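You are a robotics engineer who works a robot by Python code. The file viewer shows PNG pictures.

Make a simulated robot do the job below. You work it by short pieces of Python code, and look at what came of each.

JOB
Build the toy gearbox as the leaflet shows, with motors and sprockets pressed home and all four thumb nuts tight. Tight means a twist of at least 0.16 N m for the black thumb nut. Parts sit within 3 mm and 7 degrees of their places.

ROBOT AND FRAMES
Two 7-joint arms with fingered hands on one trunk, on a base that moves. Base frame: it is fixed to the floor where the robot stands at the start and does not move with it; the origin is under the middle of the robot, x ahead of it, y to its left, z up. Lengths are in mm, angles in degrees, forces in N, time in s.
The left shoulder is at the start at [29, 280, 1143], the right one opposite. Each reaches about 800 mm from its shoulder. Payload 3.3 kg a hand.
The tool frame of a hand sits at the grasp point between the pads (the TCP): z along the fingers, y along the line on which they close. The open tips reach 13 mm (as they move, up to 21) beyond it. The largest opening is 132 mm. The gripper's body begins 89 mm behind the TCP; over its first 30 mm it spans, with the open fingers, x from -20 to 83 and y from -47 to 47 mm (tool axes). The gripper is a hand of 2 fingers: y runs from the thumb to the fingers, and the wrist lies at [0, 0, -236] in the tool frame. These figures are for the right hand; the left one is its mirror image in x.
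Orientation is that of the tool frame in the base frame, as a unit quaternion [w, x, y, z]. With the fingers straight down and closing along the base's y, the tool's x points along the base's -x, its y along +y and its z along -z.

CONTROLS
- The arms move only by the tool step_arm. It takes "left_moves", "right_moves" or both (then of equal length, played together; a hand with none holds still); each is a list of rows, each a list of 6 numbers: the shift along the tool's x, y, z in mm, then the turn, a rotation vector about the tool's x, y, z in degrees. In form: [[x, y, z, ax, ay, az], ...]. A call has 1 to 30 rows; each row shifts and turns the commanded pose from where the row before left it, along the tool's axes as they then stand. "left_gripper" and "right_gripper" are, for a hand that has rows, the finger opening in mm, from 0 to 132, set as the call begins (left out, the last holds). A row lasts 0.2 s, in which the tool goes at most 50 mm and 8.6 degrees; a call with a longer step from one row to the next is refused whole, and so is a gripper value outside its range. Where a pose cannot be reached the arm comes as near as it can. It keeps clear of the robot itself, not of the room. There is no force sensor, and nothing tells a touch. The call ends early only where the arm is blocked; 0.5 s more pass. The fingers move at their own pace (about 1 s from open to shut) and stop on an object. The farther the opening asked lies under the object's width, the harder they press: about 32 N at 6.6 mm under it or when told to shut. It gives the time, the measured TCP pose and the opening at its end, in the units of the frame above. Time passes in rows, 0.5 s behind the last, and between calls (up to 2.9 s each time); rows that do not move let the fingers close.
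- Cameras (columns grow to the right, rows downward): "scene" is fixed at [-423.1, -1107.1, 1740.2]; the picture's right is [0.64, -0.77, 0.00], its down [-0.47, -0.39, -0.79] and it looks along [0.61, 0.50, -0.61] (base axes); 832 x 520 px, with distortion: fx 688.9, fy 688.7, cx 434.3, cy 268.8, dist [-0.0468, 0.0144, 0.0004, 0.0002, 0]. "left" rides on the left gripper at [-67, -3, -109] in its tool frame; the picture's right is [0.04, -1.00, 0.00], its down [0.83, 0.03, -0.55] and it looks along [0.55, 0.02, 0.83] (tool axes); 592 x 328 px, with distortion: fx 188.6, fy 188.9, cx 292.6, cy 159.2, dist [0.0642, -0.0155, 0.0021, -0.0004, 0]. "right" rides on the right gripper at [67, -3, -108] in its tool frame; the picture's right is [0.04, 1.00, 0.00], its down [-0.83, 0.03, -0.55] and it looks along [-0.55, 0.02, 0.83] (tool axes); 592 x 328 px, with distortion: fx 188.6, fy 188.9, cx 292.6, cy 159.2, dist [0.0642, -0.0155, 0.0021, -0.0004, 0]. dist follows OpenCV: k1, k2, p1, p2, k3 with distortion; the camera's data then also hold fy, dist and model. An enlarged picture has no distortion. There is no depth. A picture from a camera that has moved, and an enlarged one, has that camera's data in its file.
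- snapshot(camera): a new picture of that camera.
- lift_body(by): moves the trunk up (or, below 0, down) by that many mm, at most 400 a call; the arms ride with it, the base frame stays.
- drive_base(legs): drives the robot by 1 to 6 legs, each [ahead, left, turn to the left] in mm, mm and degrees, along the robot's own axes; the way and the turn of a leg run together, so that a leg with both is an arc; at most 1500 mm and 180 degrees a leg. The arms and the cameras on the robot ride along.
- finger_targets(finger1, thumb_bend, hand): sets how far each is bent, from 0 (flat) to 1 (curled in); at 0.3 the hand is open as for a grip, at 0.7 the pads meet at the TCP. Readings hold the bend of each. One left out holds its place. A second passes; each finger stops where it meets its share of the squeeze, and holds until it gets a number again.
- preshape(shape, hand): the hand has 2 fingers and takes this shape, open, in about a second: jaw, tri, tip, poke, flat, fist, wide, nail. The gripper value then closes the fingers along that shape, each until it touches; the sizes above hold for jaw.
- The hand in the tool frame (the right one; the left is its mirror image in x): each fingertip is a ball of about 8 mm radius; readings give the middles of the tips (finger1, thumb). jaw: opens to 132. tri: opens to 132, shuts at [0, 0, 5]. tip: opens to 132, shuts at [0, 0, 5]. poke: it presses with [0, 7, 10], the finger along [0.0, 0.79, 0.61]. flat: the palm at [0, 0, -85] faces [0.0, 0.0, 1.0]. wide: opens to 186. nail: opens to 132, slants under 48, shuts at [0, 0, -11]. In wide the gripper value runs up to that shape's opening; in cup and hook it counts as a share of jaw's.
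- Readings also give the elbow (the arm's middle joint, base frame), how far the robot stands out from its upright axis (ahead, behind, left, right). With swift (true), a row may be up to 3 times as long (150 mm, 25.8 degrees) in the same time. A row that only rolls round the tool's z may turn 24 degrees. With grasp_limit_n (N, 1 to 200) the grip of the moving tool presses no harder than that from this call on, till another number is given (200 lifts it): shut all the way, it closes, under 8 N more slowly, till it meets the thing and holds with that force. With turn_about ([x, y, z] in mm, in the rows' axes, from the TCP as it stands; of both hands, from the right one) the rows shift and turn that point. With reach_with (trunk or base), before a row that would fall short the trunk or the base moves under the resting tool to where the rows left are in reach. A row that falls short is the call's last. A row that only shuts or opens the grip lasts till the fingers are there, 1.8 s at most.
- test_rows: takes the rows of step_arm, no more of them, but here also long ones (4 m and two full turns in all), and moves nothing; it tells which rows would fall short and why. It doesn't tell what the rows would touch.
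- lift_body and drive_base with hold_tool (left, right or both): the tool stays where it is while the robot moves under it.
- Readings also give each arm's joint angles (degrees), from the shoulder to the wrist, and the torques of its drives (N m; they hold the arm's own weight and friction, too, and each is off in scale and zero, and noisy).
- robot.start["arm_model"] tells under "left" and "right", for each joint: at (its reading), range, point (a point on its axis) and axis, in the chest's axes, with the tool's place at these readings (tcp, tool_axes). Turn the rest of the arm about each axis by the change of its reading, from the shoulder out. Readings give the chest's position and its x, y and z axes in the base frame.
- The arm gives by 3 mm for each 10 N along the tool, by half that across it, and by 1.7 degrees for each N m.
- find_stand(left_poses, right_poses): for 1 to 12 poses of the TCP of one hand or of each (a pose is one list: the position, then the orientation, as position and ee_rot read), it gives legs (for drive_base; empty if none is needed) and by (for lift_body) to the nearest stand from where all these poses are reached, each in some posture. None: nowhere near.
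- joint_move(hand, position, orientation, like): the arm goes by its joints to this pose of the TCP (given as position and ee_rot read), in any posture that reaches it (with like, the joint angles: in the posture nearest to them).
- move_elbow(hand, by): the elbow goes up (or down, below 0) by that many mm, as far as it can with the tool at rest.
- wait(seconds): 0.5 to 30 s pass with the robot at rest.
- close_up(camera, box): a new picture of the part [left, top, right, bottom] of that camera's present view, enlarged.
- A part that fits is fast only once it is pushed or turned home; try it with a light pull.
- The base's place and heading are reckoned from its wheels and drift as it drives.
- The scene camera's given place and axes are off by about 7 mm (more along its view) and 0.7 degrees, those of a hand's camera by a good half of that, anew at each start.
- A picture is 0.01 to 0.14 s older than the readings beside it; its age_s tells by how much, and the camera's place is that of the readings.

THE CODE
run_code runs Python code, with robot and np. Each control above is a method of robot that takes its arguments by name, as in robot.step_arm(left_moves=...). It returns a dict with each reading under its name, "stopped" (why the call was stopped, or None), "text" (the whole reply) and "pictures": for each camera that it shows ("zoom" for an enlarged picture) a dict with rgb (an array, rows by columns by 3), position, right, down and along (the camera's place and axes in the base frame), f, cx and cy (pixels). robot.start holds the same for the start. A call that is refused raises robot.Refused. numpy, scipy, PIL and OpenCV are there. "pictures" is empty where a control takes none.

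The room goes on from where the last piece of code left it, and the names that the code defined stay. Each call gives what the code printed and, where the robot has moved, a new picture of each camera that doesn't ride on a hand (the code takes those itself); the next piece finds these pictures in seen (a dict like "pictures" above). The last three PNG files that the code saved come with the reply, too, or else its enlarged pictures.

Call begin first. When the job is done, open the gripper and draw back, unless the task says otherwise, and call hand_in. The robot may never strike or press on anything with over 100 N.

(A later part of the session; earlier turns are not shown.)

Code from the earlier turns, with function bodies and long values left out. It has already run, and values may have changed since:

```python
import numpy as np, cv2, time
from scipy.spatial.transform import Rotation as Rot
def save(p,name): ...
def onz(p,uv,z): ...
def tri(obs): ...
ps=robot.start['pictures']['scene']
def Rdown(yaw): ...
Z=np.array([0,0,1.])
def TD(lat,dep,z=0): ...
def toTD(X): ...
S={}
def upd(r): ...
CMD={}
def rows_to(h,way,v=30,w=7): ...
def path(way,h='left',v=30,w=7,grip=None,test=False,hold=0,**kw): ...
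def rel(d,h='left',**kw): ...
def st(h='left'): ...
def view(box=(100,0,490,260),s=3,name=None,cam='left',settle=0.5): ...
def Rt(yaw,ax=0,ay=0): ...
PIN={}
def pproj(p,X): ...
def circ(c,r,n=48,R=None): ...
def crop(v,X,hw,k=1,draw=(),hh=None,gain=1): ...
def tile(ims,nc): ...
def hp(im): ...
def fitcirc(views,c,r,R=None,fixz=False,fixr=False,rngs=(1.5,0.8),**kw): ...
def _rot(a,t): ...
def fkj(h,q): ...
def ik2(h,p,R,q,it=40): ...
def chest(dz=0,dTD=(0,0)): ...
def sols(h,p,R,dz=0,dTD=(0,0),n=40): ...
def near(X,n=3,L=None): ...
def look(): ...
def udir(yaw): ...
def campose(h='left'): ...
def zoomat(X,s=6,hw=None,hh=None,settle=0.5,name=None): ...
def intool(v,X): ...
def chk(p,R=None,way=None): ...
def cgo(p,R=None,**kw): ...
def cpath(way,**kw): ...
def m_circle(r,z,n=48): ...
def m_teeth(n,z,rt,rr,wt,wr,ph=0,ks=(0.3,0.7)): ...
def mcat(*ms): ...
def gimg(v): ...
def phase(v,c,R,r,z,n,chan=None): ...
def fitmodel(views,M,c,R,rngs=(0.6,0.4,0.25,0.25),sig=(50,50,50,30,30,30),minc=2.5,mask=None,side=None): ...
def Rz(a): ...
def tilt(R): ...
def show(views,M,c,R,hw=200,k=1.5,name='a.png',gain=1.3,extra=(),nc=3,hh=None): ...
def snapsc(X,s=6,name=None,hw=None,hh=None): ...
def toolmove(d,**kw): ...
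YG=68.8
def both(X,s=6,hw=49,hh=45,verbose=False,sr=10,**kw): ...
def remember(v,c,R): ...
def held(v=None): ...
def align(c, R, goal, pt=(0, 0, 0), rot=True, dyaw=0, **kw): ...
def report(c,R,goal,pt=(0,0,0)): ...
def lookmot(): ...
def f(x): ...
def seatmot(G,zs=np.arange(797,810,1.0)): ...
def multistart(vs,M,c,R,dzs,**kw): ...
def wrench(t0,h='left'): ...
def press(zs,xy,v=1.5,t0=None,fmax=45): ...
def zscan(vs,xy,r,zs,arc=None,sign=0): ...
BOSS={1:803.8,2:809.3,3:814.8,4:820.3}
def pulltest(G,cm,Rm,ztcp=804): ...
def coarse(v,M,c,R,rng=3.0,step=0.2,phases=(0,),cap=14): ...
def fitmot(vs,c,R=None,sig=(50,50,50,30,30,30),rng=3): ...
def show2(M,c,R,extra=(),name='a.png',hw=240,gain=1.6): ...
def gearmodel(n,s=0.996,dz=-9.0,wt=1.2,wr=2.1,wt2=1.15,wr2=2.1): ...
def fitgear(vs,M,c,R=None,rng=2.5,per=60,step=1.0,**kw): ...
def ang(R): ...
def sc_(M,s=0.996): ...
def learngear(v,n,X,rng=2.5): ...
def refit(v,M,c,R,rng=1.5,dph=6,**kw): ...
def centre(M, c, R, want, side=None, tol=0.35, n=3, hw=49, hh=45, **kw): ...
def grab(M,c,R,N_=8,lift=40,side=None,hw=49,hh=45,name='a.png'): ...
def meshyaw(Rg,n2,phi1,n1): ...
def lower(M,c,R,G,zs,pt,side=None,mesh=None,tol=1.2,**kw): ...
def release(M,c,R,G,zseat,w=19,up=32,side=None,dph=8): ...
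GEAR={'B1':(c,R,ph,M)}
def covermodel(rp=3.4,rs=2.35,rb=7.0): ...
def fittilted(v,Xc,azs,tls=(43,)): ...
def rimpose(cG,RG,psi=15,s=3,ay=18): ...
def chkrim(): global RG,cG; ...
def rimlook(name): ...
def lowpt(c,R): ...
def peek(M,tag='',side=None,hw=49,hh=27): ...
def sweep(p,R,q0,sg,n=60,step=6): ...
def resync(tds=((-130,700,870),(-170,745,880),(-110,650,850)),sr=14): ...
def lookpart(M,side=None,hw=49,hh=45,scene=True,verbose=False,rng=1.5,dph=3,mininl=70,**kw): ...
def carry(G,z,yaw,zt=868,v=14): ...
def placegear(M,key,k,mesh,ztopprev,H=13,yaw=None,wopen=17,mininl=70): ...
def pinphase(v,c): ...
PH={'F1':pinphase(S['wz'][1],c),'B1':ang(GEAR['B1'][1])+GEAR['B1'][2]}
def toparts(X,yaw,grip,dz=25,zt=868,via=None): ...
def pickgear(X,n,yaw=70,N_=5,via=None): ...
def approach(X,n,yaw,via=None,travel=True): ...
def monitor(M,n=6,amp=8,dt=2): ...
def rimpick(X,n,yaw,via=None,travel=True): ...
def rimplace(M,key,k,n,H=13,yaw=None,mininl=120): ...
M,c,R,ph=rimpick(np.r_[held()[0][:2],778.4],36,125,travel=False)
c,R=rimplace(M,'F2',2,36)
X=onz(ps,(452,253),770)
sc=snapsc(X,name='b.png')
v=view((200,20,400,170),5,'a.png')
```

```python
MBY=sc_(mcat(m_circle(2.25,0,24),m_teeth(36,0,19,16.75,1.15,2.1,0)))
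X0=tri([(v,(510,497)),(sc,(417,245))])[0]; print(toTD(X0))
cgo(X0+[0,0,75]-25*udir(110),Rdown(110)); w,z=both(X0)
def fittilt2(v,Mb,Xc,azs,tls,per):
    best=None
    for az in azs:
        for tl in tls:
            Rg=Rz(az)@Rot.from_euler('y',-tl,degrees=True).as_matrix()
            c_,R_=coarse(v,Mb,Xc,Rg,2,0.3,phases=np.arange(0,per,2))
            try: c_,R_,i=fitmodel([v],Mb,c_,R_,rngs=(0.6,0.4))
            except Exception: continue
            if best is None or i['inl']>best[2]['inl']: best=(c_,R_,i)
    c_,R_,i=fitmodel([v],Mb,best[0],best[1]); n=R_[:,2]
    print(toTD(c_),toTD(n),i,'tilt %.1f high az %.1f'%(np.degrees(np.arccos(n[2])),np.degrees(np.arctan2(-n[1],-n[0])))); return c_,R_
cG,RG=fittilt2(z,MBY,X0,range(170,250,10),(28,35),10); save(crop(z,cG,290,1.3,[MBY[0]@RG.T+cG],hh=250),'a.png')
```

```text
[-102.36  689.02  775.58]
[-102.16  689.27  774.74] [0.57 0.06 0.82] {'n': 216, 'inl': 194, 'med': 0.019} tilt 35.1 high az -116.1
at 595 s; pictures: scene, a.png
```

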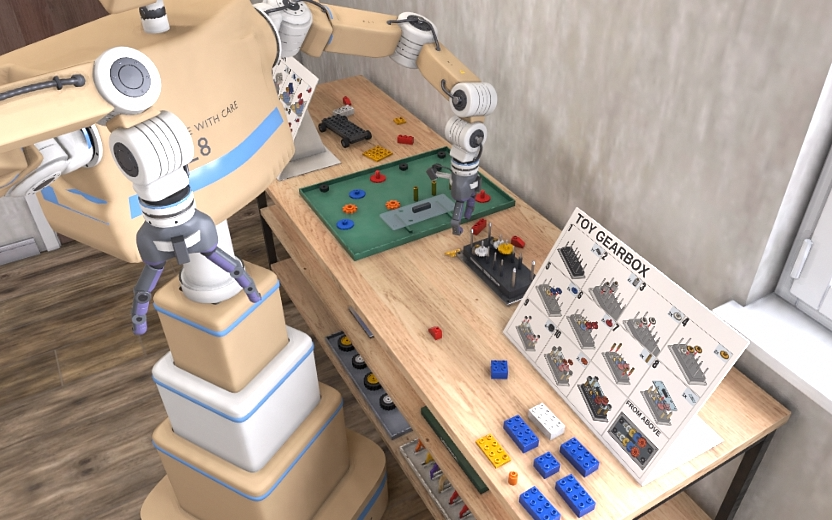

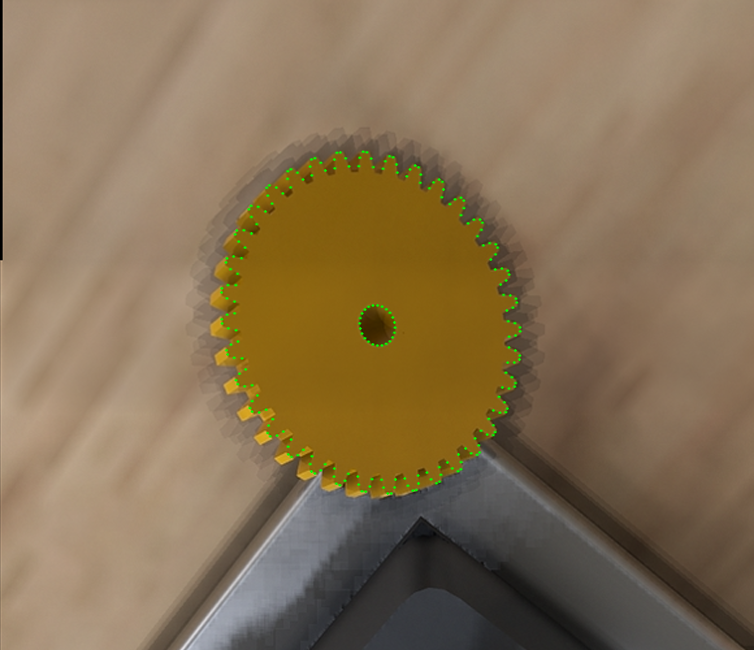

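```python
def facepose(cG,RG,th=25,rc=8.6,daz=0):
    n=RG[:,2]; u=Z-n*n[2]; u/=np.linalg.norm(u); az=np.degrees(np.arctan2(-n[1],-n[0]))+daz
    Rr=Rt(az-90,th,0); o=cG-2*n+rc*u; return o-4.7*Rr[:,2],Rr,o
Pp,Rp,o=facepose(cG,RG,daz=-6)
for sg in (1,-1): print([toTD(Pp+Rp@[0,sg*y,z]) for y,z in ((17,4.7),(9.8,4.7),(32,-15),(50,-45))])
yawP=np.degrees(np.arctan2(-Rp[1,0],-Rp[0,0])); print(yawP,'camera',toTD(Pp+Rp@[-83,0,-89]),'wrist',toTD(Pp+Rp@[0,0,-236]))
PL=TD(-130,620,790); RL=Rt(yawP,-52,0)
way=[(Pp+[0,0,70],Rdown(yawP)),(Pp-35*Rp[:,2],Rp),(Pp,Rp),(Pp+[0,0,25],Rdown(yawP)),(PL+[0,0,10],Rdown(yawP)),(PL,RL),(PL+40*udir(yawP-90),RL),(PL+[0,0,60],Rdown(100))]
print(path(way,test=True))
q=np.array(S['left_joint angles']); oc,Rc=chest()
for row in rows_to('left',way,40,10):
    q,e,pts=ik2('left',Rc.T@(row[1]-oc),Rc.T@row[2],q)
    print(q.round(),end=' ') if np.random.rand()<0.35 else None
```

```text
[array([-125.35,  685.08,  770.87]), array([-118.97,  686.47,  773.91]), array([-146.76,  680.41,  782.38]), array([-175.09,  674.23,  801.96])]
[array([-95.24, 691.65, 785.24]), array([-101.62,  690.26,  782.19]), array([-90.09, 692.78, 809.43]), array([-86.54, 693.55, 844.23])]
147.89133228438087 camera [-131.29  598.83  862.97] wrist [-209.68  666.68  996.2 ]
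every row is in reach
left fingertips at the last pose, as now bent (base frame): [[510.0, -338.0, 859.0], [571.0, -327.0, 860.0]]
[ 55.  62. -77.  90. -71. -16.  52.] [ 53.  62. -75.  93. -72. -17.  73.] [ 61.  28. -88.  46. -87. -21.  69.] [ 40.  61. -76.  99. -52. -24.  72.] [ 20.  72. -77.  98.  -6.  -3.  51.] [  9.  67. -77.  83.  18.  19.  49.] [ 20.  76. -81.  95.  -4.   9.  38.]
at 595 s; pictures: scene
```

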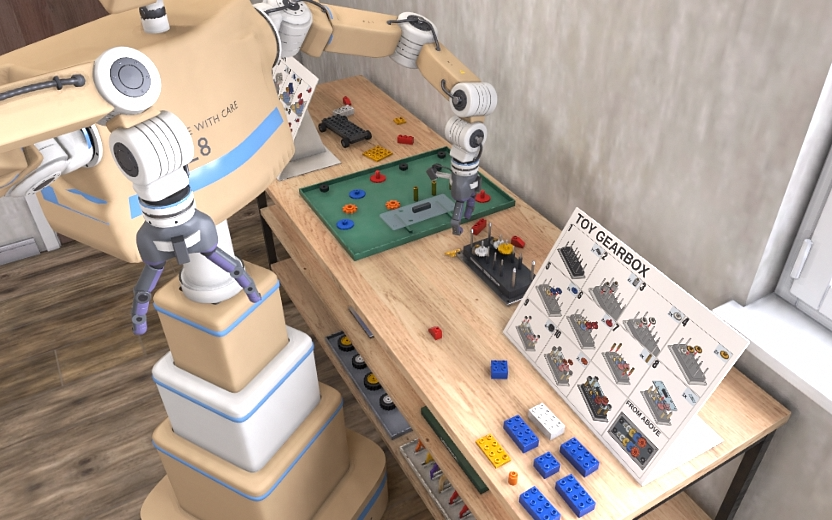

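```python
upd(robot.preshape(shape='jaw',hand='left'))
cpath([(Pp+[0,0,70],Rdown(yawP)),(Pp-28*Rp[:,2],Rp)],grip=19,v=15)
w,z=both(cG); c_,R_,i=refit(z,MBY,cG,RG,2,2); print(toTD(c_-cG),i); off=z['tp']-CMD['left'][0]; print(off)
if i['inl']>110: cG,RG=c_,R_
Pp,Rp,o=facepose(cG,RG,daz=-6)
t0=list(S['left_joint torques']); cgo(Pp-off+[0,0,0.4],Rp,v=3); w,z2=both(cG); print(z2['tp']-Pp,wrench(t0),S['left_fingertips'])
sc=snapsc(cG); save(tile([crop(z2,cG,290,1.2,[MBY[0]@RG.T+cG],hh=250),crop(sc,cG,116,3,hh=100)],2),'a.png')
```

```text
[0.22 0.11 0.21] {'n': 226, 'inl': 200, 'med': 0.021}
[ 1.09 -0.92 -0.49]
[-0.17 -0.56  0.52] [-0.34 -0.78  0.43] [[-0.9, 16.8, 4.4], [-0.2, -18.4, 5.5]]
at 602 s; pictures: scene, a.png
```

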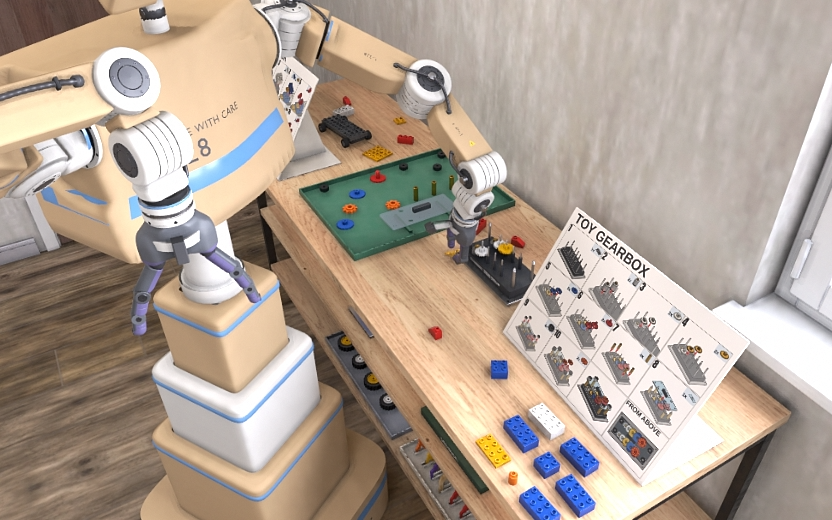

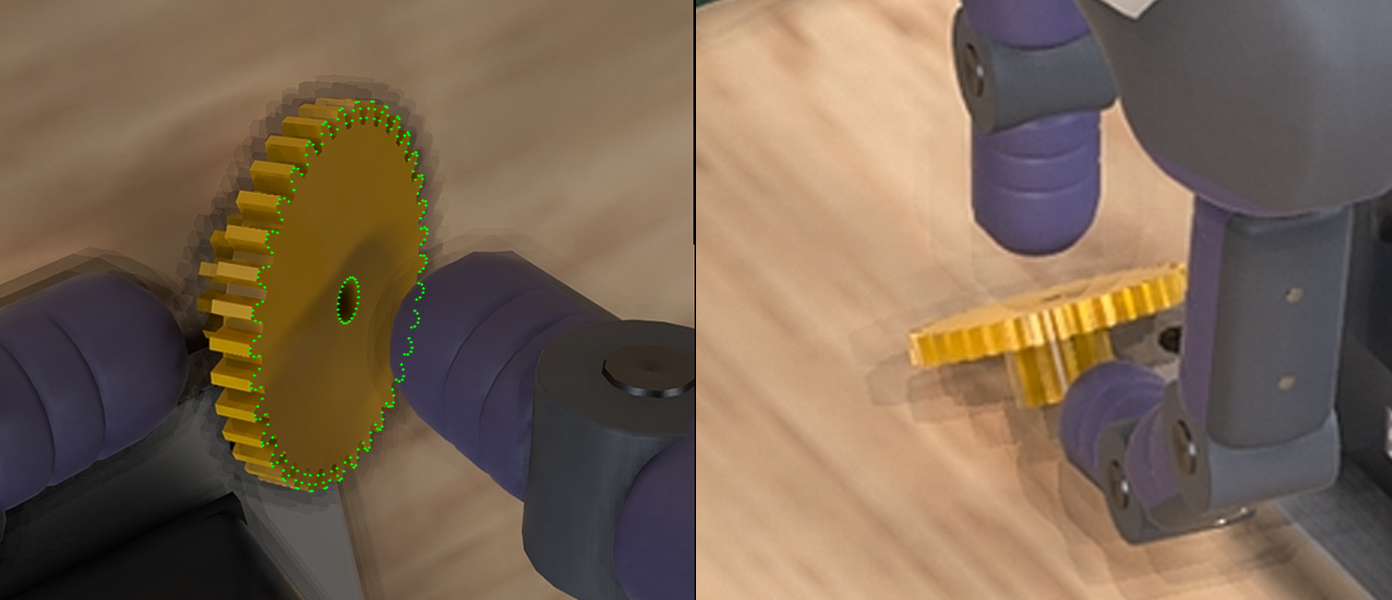

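```python
toolmove([0,0,0],grip=0,grasp_limit_n=8); upd(robot.wait(seconds=0.5)); a=zoomat(CMD['left'][0]+[0,0,-6],6,49,45,settle=0); print(S['left_grip_width'],S['left_fingertips'])
rel([0,0,10]+TD(4,-4),v=2); b=zoomat(CMD['left'][0]+[0,0,-6],6,49,45); print(S['left_grip_width'],S['left_fingertips'])
sc=snapsc(cG); save(tile([a,b,crop(sc,cG+[0,0,10],99,3,hh=90)],3),'a.png')
```

```text
3.1 [[0.3, 11.6, 5.7], [0.7, -7.1, 4.6]]
2.9 [[0.3, 11.6, 5.7], [0.7, -7.1, 4.6]]
at 607 s; pictures: scene, a.png
```

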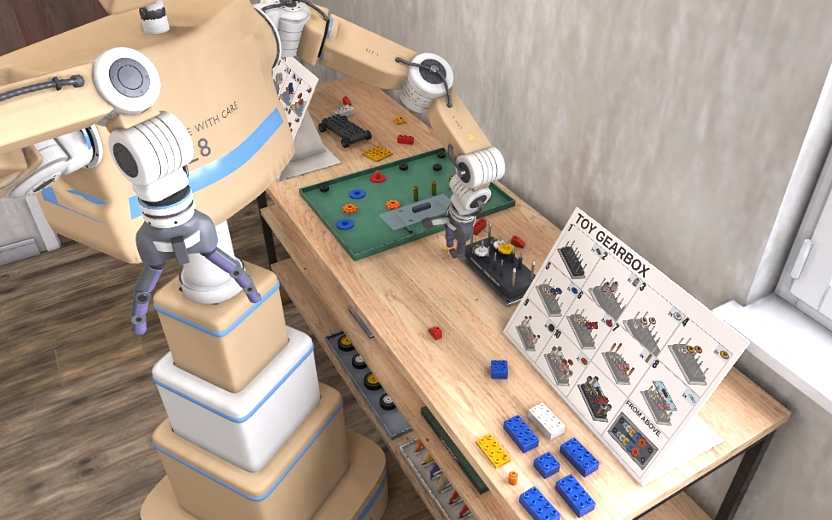

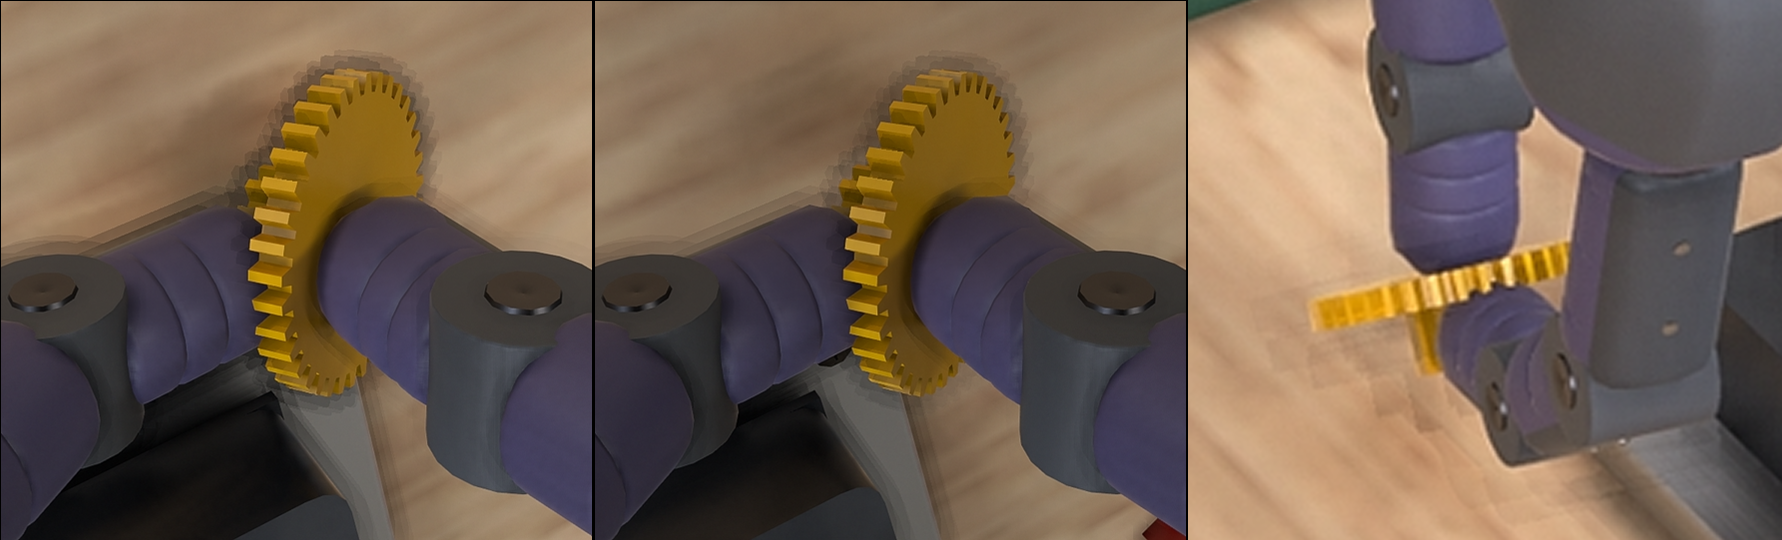

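```python
best=None
for da in (0,3,6,9):
    R0=b['tR']@Rot.from_euler('x',-da,degrees=True).as_matrix()@Rp.T@RG; c0=b['tp']+b['tR']@(Rp.T@(cG-Pp)+[0,1.5,0])
    for R1 in (R0,b['tR']@Rot.from_euler('x',da,degrees=True).as_matrix()@Rp.T@RG):
        c_,R_,i=refit(b,MBY,c0,R1,3,5)
        if best is None or i['inl']>best[2]['inl']: best=(c_,R_,i)
c_,R_,i=best; remember(b,c_,R_); print(i,S['held'][0],S['held'][1][:,2])
def lowpt(c,R,r=19):
    n=R[:,2]; d=-Z+n*n[2]; d/=np.linalg.norm(d); return c+r*d
RL=Rt(yawP,-58,0); cl=RL@S['held'][0]; Rl=RL@S['held'][1]; lp=lowpt(cl,Rl); print('low below tcp',lp[2],'n',Rl[:,2])
PL=TD(-150,610,761.5+max(-lp[2],23.5)+7)
cpath([(TD(-110,660,797),Rp),(TD(-140,620,800),Rdown(yawP)),(PL,RL)],v=8,w=4); st()
v=zoomat(held()[0],6,49,45); c_,R_,i=refit(v,MBY,*held(v),2,4); remember(v,c_,R_); print(i,S['left_grip_width'],'low',toTD(lowpt(c_,R_)),'n',toTD(R_[:,2]))
sc=snapsc(c_); save(tile([crop(v,c_,270,1.2,[MBY[0]@R_.T+c_],hh=260),crop(sc,c_,180,2,[MBY[0]@R_.T+c_],hh=160)],2),'a.png')
```

```text
{'n': 170, 'inl': 142, 'med': 0.02} [-0.28 -5.09 11.87] [-0.03 -0.88 -0.47]
low below tcp -27.04389890301675 n [ 0.43  0.75 -0.5 ]
left p [ 523.5 -347.2  796.2] TD [-149.34  610.16  796.2 ] yaw 147.8 err [ 0.37  0.56  0.66 -0.06 -0.06 -0.12] w 2.6 q [21.4, 62.5, -101.1, 77.3, 36.8, 20.6, 58.6] chz 1313.6 t 612.1
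{'n': 108, 'inl': 46, 'med': 0.157} 2.6 low [-169.27  606.31  768.63] n [ 0.85  0.12 -0.52]
at 613 s; pictures: scene, a.png
```

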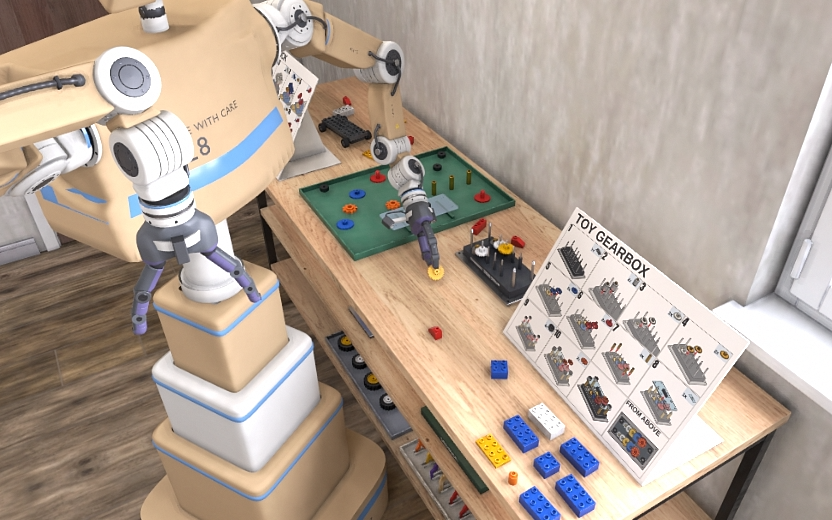

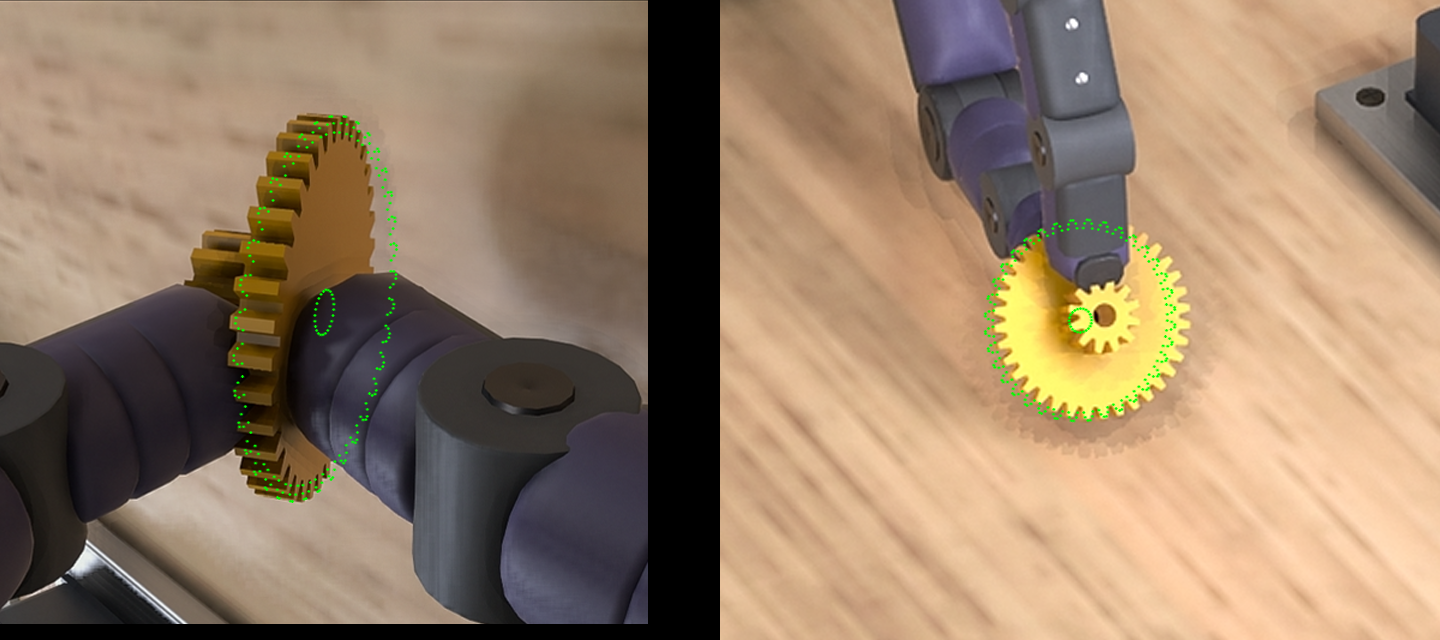

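```python
t0=list(S['left_joint torques']); rel([0,0,-5.3],v=1.5); upd(robot.wait(seconds=0.5)); print(wrench(t0),S['left_bend'])
upd(robot.finger_targets(finger1=0.5,hand='left')); upd(robot.wait(seconds=0.5)); print(S['left_bend'],S['left_fingertips'])
a=snapsc(c_)
B=udir(yawP-90); rel(36*B,v=2); rel(6*B+[0,0,30],v=6)
b=snapsc(c_); save(tile([a,b],2),'a.png')
```

```text
[-0.1   0.06  0.1 ] [0.69, 0.7]
[0.5, 0.7] [[0.4, 41.0, 5.4], [0.4, -6.6, 4.6]]
at 622 s; pictures: scene, a.png
```

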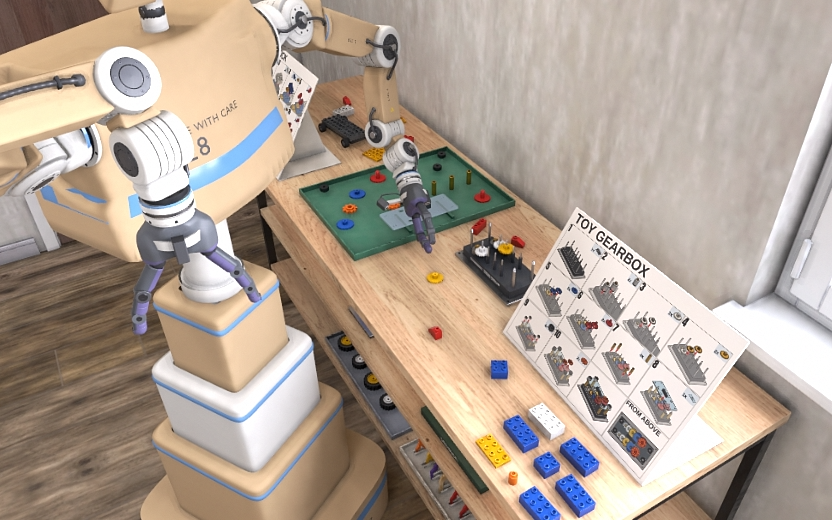

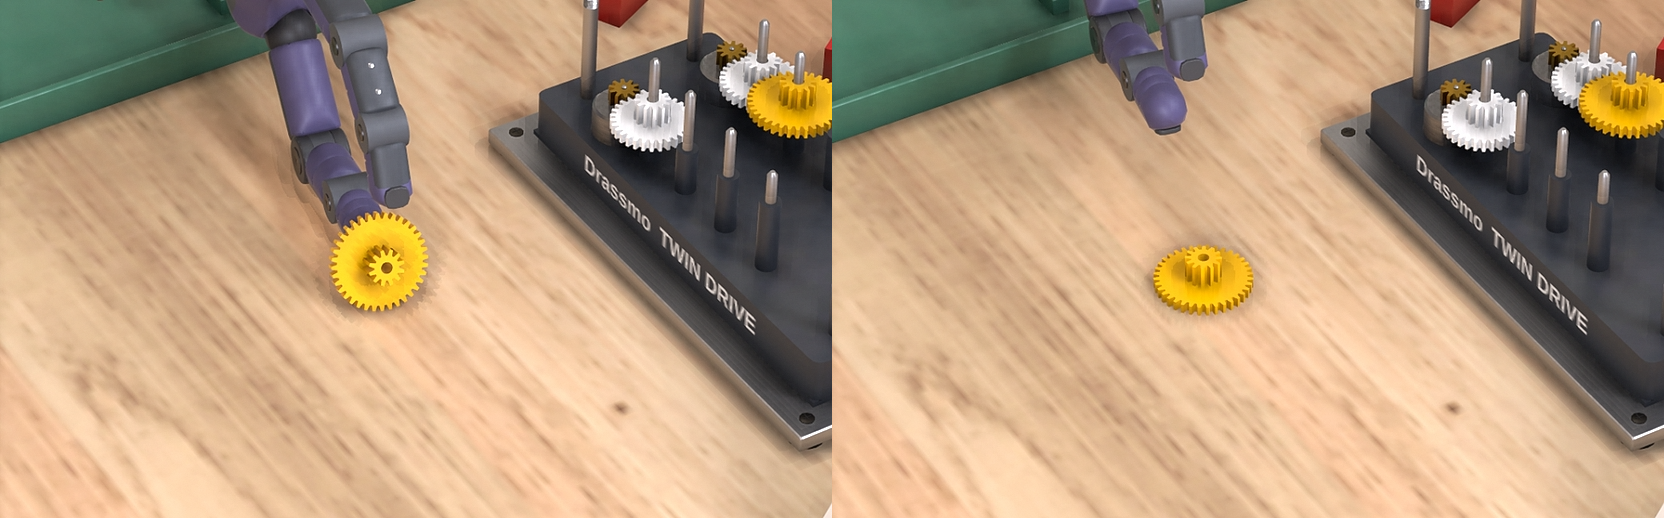

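```python
X=onz(b,(1203-832,257),774.5); print(toTD(X))
cpath([(CMD['left'][0]+[0,0,25],None),(X+[0,0,70],Rdown(90))],grip=30); st()
upd(robot.preshape(shape='nail',hand='left'))
M,c,R,ph=approach(X,36,70,travel=False)
def trial(M,n=4):
    z=CMD['left'][0][2]
    for k in range(n):
        td,yaw=(((-90,590),114),((-210,590),24))[k%2]
        cgo(TD(*td,z),Rdown(yaw),v=17,w=6); v,c,R=peek(M,'leg%d'%k,hh=40)
        if S['left_grip_width']<2 or np.abs(tilt(R)).max()>8: break
    return v
toolmove([0,0,0],grip=0,grasp_limit_n=16); upd(robot.wait(seconds=0.5)); a=peek(M,'closed',hh=40)[0]
rel([0,0,5],v=2); b=peek(M,'lifted',hh=40)[0]; v=trial(M,6); save(tile([a,b,v],3),'a.png')
```

```text
[-155.46  610.33  774.5 ]
left p [ 522.6 -353.6  843.6] TD [-155.67  611.48  843.6 ] yaw 90.2 err [ 1.01 -0.58 -0.9  -0.08 -0.24  0.16] w 29.4 q [68.8, 52.3, -100.4, 102.1, -65.2, -18.7, 36.5] chz 1314.6 t 625.1
gear 36 [-154.99  608.9   774.2 ] [ 0.04 -0.01] wheel ph 3.6 pinion rel 2.9 {'n': 303, 'inl': 291, 'med': 0.012}
 centre [-0.82 -0.3  -5.95] {'n': 242, 'inl': 228, 'med': 0.023}
 centre [ 0.48  0.53 -8.31] {'n': 237, 'inl': 225, 'med': 0.018}
 centre [ 0.44 -0.79 -8.45] {'n': 236, 'inl': 223, 'med': 0.017}
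down [  0.59   0.31 -12.58] tilt [-0.07  0.06] 180 w 17.8 [[-0.9, 17.0, -11.0], [0.7, -17.6, -10.4]] t 635.5
down2 [  0.62   0.44 -12.56] tilt [-0.07  0.04] 174 w 17.6 [[-0.9, 17.0, -11.0], [-0.1, -17.1, -10.9]] t 636.3
closed [  0.93  -0.5  -13.28] tilt [-1.02 -1.27] 161 w 6.3 [[0.2, 10.7, -11.9], [-0.4, -10.5, -11.5]] t 638.0
lifted [  1.15  -0.49 -13.21] tilt [-2.45 -1.3 ] 164 w 6.3 [[0.2, 10.7, -11.9], [-0.4, -10.5, -11.5]] t 639.6
leg0 [  1.23  -0.48 -13.23] tilt [-2.99  1.47] 167 w 6.2 [[0.2, 10.7, -11.9], [-0.4, -10.5, -11.5]] t 642.1
leg1 [  1.6   -0.81 -12.47] tilt [-1.38 -1.55] 166 w 6.0 [[-0.5, 9.8, -11.3], [0.0, -11.9, -11.0]] t 646.1
leg2 [  1.79  -0.81 -12.49] tilt [-1.63  1.69] 166 w 5.9 [[-0.5, 9.8, -11.3], [0.0, -11.9, -11.0]] t 650.0
leg3 [  2.01  -0.66 -12.84] tilt [ 0.19 -2.61] 170 w 6.5 [[-0.5, 9.8, -11.3], [0.1, -12.5, -11.9]] t 654.0
leg4 [  2.12  -0.64 -12.93] tilt [-2.92 -0.21] 158 w 6.5 [[-0.5, 9.8, -11.3], [0.1, -12.5, -11.9]] t 657.9
leg5 [  2.33  -1.01 -12.62] tilt [-1.47 -1.92] 168 w 6.4 [[-0.5, 9.8, -11.3], [0.6, -11.6, -10.5]] t 661.9
at 662 s; pictures: scene, a.png
```

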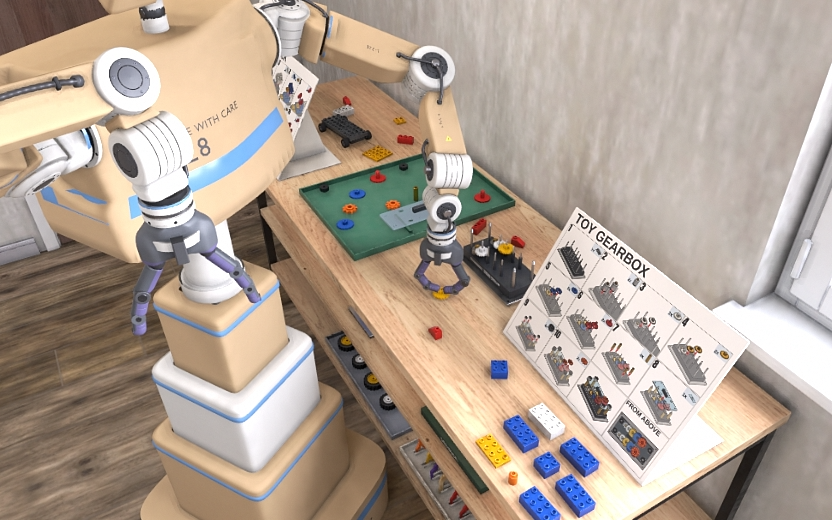

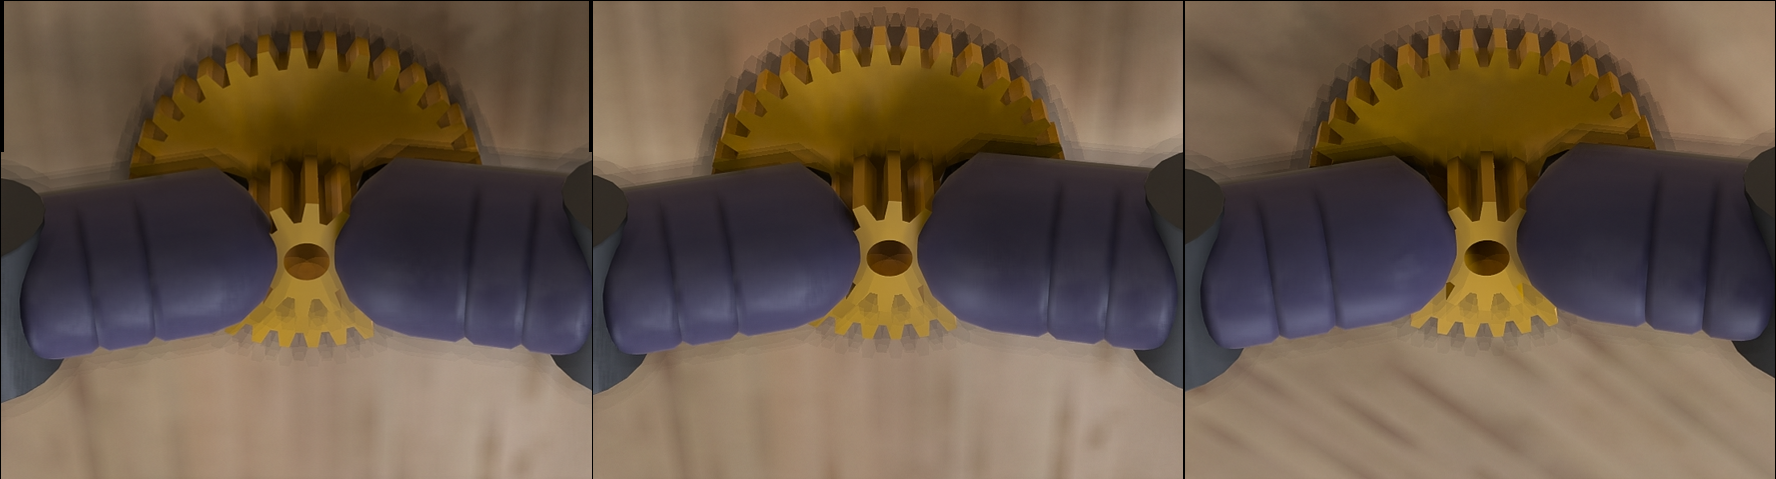

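```python
def approach(X,n,yaw,via=None,travel=True):
    if travel: toparts(X,yaw,18,dz=16,via=via)
    else: cgo(X+[0,0,10],Rdown(yaw),grip=18,v=6)
    v=zoomat(X,6,49,45); M,c,R,ph=learngear(v,n,X,rng=3.5)
    assert abs(c[2]-X[2])<1.6 and np.abs(tilt(R)).max()<2
    cgo(c+[0,0,-7],v=5)
    v,c,R=centre(M,c,R,np.array([0,-0.4,-10.5]),tol=0.5,n=2)
    d=intool(v,c)-[-0.1,-0.4,-13.5]; remember(v,c,R); S['held']=(np.array([0,-.4,-12.7]),S['held'][1])
    for k in range(5):
        toolmove(d,v=1.5); v,c,R=peek(M,'down'); h=S['held'][0]
        if abs(h[0]+0.1)<0.3 and abs(h[1]+0.4)<1.2 and h[2]<-12.2: break
        toolmove([0,0,-2.5],v=2.5); toolmove([h[0]+0.1,0.6*(h[1]+0.4),0]); d=np.array([0,0,2.5+(0.5 if h[2]>-12.2 else 0)])
    else: raise RuntimeError('not centred')
    return M,c,R,ph
def setdown(dz=4,w=19):
    rel([0,0,-dz],v=1.5); toolmove([0,0,0],grip=w); rel([0,0,10],v=4); return held()[0]
cgo(TD(-160,620,CMD['left'][0][2]),Rdown(30),v=10); X=setdown(); X[2]=774.4
M,c,R,ph=approach(X,36,30,travel=False)
toolmove([0,0,0],grip=0,grasp_limit_n=20); upd(robot.wait(seconds=0.5)); a=peek(M,'closed',hh=40)[0]
rel([0,0,5],v=2); b=peek(M,'lifted',hh=40)[0]; v=trial(M,6); save(tile([a,b,v],3),'a.png')
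```

```text
gear 36 [-162.25  621.95  773.4 ] [-0.17  0.06] wheel ph 3.6 pinion rel 23.1 {'n': 312, 'inl': 300, 'med': 0.018}
 centre [ 1.06  1.24 -8.22] {'n': 243, 'inl': 221, 'med': 0.017}
 centre [  0.24  -0.34 -10.62] {'n': 231, 'inl': 211, 'med': 0.019}
down [ -0.12  -0.16 -12.7 ] tilt [-0.2   0.01] 175 w 19.1 [[-0.5, 17.2, -11.1], [-1.0, -18.2, -11.1]] t 671.9
closed [ -0.72  -0.42 -13.16] tilt [ 1.13 -0.68] 151 w 5.3 [[-0.5, 10.9, -11.0], [0.1, -11.2, -11.6]] t 673.6
lifted [ -0.76  -0.4  -12.9 ] tilt [ 2.26 -0.1 ] 169 w 5.2 [[0.2, 10.1, -11.4], [0.1, -11.2, -11.6]] t 674.9
leg0 [ -1.62  -0.5  -12.62] tilt [ 4.42 -5.86] 165 w 5.2 [[0.2, 10.1, -11.4], [0.1, -11.2, -11.6]] t 678.6
leg1 [ -1.71  -0.5  -12.52] tilt [6.12 4.43] 159 w 5.2 [[0.2, 10.1, -11.4], [0.1, -11.2, -11.6]] t 682.6
leg2 [ -1.81  -0.76 -12.36] tilt [ 4.91 -5.91] 164 w 5.1 [[0.2, 10.1, -11.4], [-0.1, -12.0, -11.7]] t 686.5
leg3 [ -1.88  -0.81 -12.17] tilt [6.29 4.58] 153 w 5.1 [[0.2, 10.1, -11.4], [-0.1, -12.0, -11.7]] t 690.3
leg4 [ -2.04  -0.86 -12.13] tilt [ 5.23 -6.53] 164 w 5.3 [[0.2, 10.1, -11.4], [-0.1, -12.0, -11.7]] t 694.3
leg5 [ -2.08  -0.87 -12.  ] tilt [6.55 5.07] 161 w 5.2 [[0.2, 10.1, -11.4], [-0.1, -12.0, -11.7]] t 698.2
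at 698 s; pictures: scene, a.png
```

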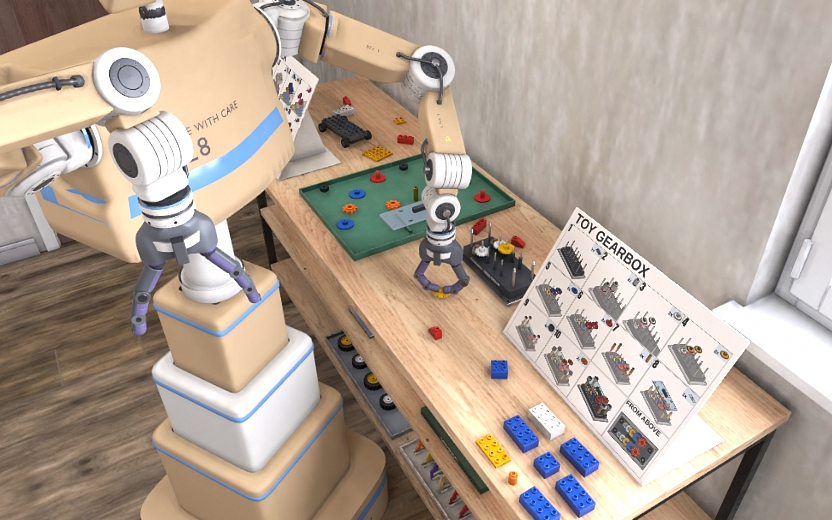

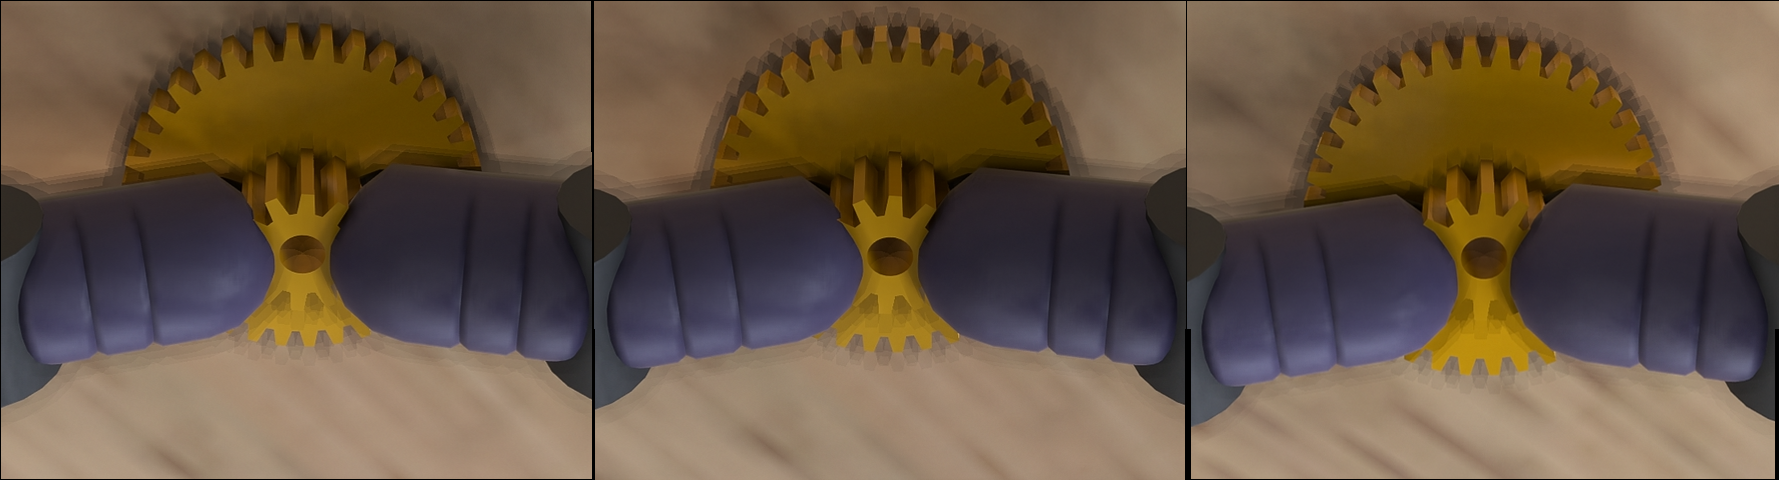

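```python
def approach2(X,n,yaw,via=None,travel=True,x0=0.2):
    if travel: toparts(X,yaw,18,dz=16,via=via)
    else: cgo(X+[0,0,10],Rdown(yaw),grip=18,v=6)
    v=zoomat(X,6,49,45); M,c,R,ph=learngear(v,n,X,rng=4)
    assert abs(c[2]-X[2])<1.6 and np.abs(tilt(R)).max()<2
    cgo(c+[0,0,-7],v=5)
    v,c,R=centre(M,c,R,np.array([x0,-0.4,-10.5]),tol=0.5,n=2)
    d=intool(v,c)-[x0,-0.4,-13.5]; remember(v,c,R); S['held']=(np.array([x0,-.4,-12.7]),S['held'][1])
    for k in range(6):
        toolmove(d,v=1.5); v,c,R=peek(M,'down'); h=S['held'][0]
        if abs(h[0]-x0)<0.3 and abs(h[1]+0.4)<1.2 and h[2]<-12.2: break
        toolmove([0,0,-2.5],v=2.5); toolmove([h[0]-x0,0.6*(h[1]+0.4),0]); d=np.array([0,0,2.5+(0.5 if h[2]>-12.2 else 0)])
    else: raise RuntimeError('not centred')
    toolmove([0,0,0],grip=0,grasp_limit_n=14); upd(robot.wait(seconds=0.5)); peek(M,'closed',hh=40)
    rel([0,0,5],v=2.5); v,c,R=peek(M,'lifted',hh=40); save(v,'c.png')
    assert abs(S['held'][0][0])<1.3 and S['held'][0][2]<-12.2 and np.abs(tilt(R)).max()<4
    return M,c,R,ph
def hop(M,key,k,mesh,H=13,yaw=None,mininl=90):
    G=PIN[key]; pt=(0,0,-H); yaw=yaw if yaw is not None else YG+(45 if key[0]=='B' else -45)
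    hz=S['held'][0][2]; zt=847+H+hz; p=CMD['left'][0]
    cpath([(np.r_[p[:2],zt],None),(np.r_[G[:2],zt],Rdown(yaw))],v=14,w=6)
    c,R=lookpart(M,mininl=mininl,rng=2.5); report(c,R,G,pt); assert np.abs(tilt(R)).max()<9
    for it in range(4):
        align(c,R,G+[0,0,2.3],pt,v=5,dyaw=meshyaw(R,*mesh))
        c,R=lookpart(M,mininl=mininl,rng=2.5); d=report(c,R,G,pt)
        if np.hypot(*d[:2])<0.6 and np.abs(tilt(R)).max()<2: break
    else: show2(M,c,R); raise RuntimeError('no align')
    show2(M,c,R,[circ(G,0.92,8)],name='b.png')
    c,R=lower(M,c,R,G,[G[2]-4,BOSS[k]+3],pt,mininl=mininl,rng=2.5,tol=1.6)
    return release(M,c,R,G,BOSS[k]+H+0.3,w=17,up=max(12,848+hz-CMD['left'][0][2]),dph=6)
cgo(TD(-200,630,CMD['left'][0][2]+1),Rdown(24),v=10); X=setdown(3.5); X[2]=774.2
M,c,R,ph=approach2(X,36,24,travel=False)
c,R=hop(M,'F2',2,(36,PH['F1'],12)); GEAR['F2']=(c,R,ph,M); PH['F2']=pinphase(S['wz'][1],c)
```

```text
gear 36 [-200.53  631.86  774.08] [-0.2  0. ] wheel ph 7.2 pinion rel 13.1 {'n': 300, 'inl': 285, 'med': 0.019}
 centre [-0.3   0.56 -7.77] {'n': 237, 'inl': 208, 'med': 0.021}
 centre [  0.1   -0.54 -10.66] {'n': 233, 'inl': 207, 'med': 0.023}
down [  0.79  -0.27 -12.84] tilt [-0.01  0.01] 174 w 18.0 [[0.1, 16.9, -10.1], [-0.6, -18.0, -12.4]] t 708.0
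down [  0.15  -0.01 -12.94] tilt [-0.16  0.08] 168 w 19.3 [[-0.2, 17.2, -11.3], [-0.5, -17.5, -11.2]] t 710.5
closed [  0.33   0.4  -13.57] tilt [ 0.55 -0.43] 151 w 7.4 [[-0.4, 11.8, -11.6], [0.1, -11.4, -12.0]] t 712.4
lifted [  0.35   0.43 -13.41] tilt [ 1.01 -0.47] 171 w 7.3 [[-0.4, 11.8, -11.6], [0.1, -11.4, -12.0]] t 713.5
{'n': 184, 'inl': 168, 'med': 0.014} in tool [  0.26   0.46 -13.54] tp-cmd [ 0.63  2.29 -1.59] w 7.3
part-goal lat 0.58 dep 1.96 z 9.51 tilt [ 0.96 -0.87]
{'n': 183, 'inl': 166, 'med': 0.017} in tool [  0.28   0.46 -13.5 ] tp-cmd [ 0.07  1.82 -0.7 ] w 7.3
part-goal lat -0.57 dep -0.49 z 3.14 tilt [0.18 0.21]
{'n': 184, 'inl': 168, 'med': 0.017} in tool [  0.27   0.46 -13.51] tp-cmd [ 0.8   1.93 -0.79] w 7.3
part-goal lat 0.74 dep 0.12 z 2.23 tilt [-0.29  0.02]
{'n': 184, 'inl': 164, 'med': 0.018} in tool [  0.25   0.46 -13.55] tp-cmd [ 0.39  2.16 -1.13] w 7.3
part-goal lat -0.40 dep 0.26 z 2.00 tilt [ 0.07 -0.05]
{'n': 183, 'inl': 168, 'med': 0.016} in tool [  0.25   0.45 -13.53] tp-cmd [ 0.61  2.1  -0.76] w 7.3
part-goal lat 0.21 dep -0.05 z 0.35 tilt [ 0.12 -0.07]
{'n': 170, 'inl': 149, 'med': 0.02} in tool [  0.25   0.54 -13.48] tp-cmd [-0.    2.19 -0.73] w 7.2
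part-goal lat -0.52 dep 0.07 z -0.02 tilt [-0.05 -0.27]
seated? [ 0.14 -0.1  -0.16] [ 0.1  -0.05] {'n': 255, 'inl': 211, 'med': 0.029}
pinion phase 23.2 {'n': 65, 'inl': 55, 'med': 0.053}
at 729 s; pictures: scene, c.png, b.png, a.png
```

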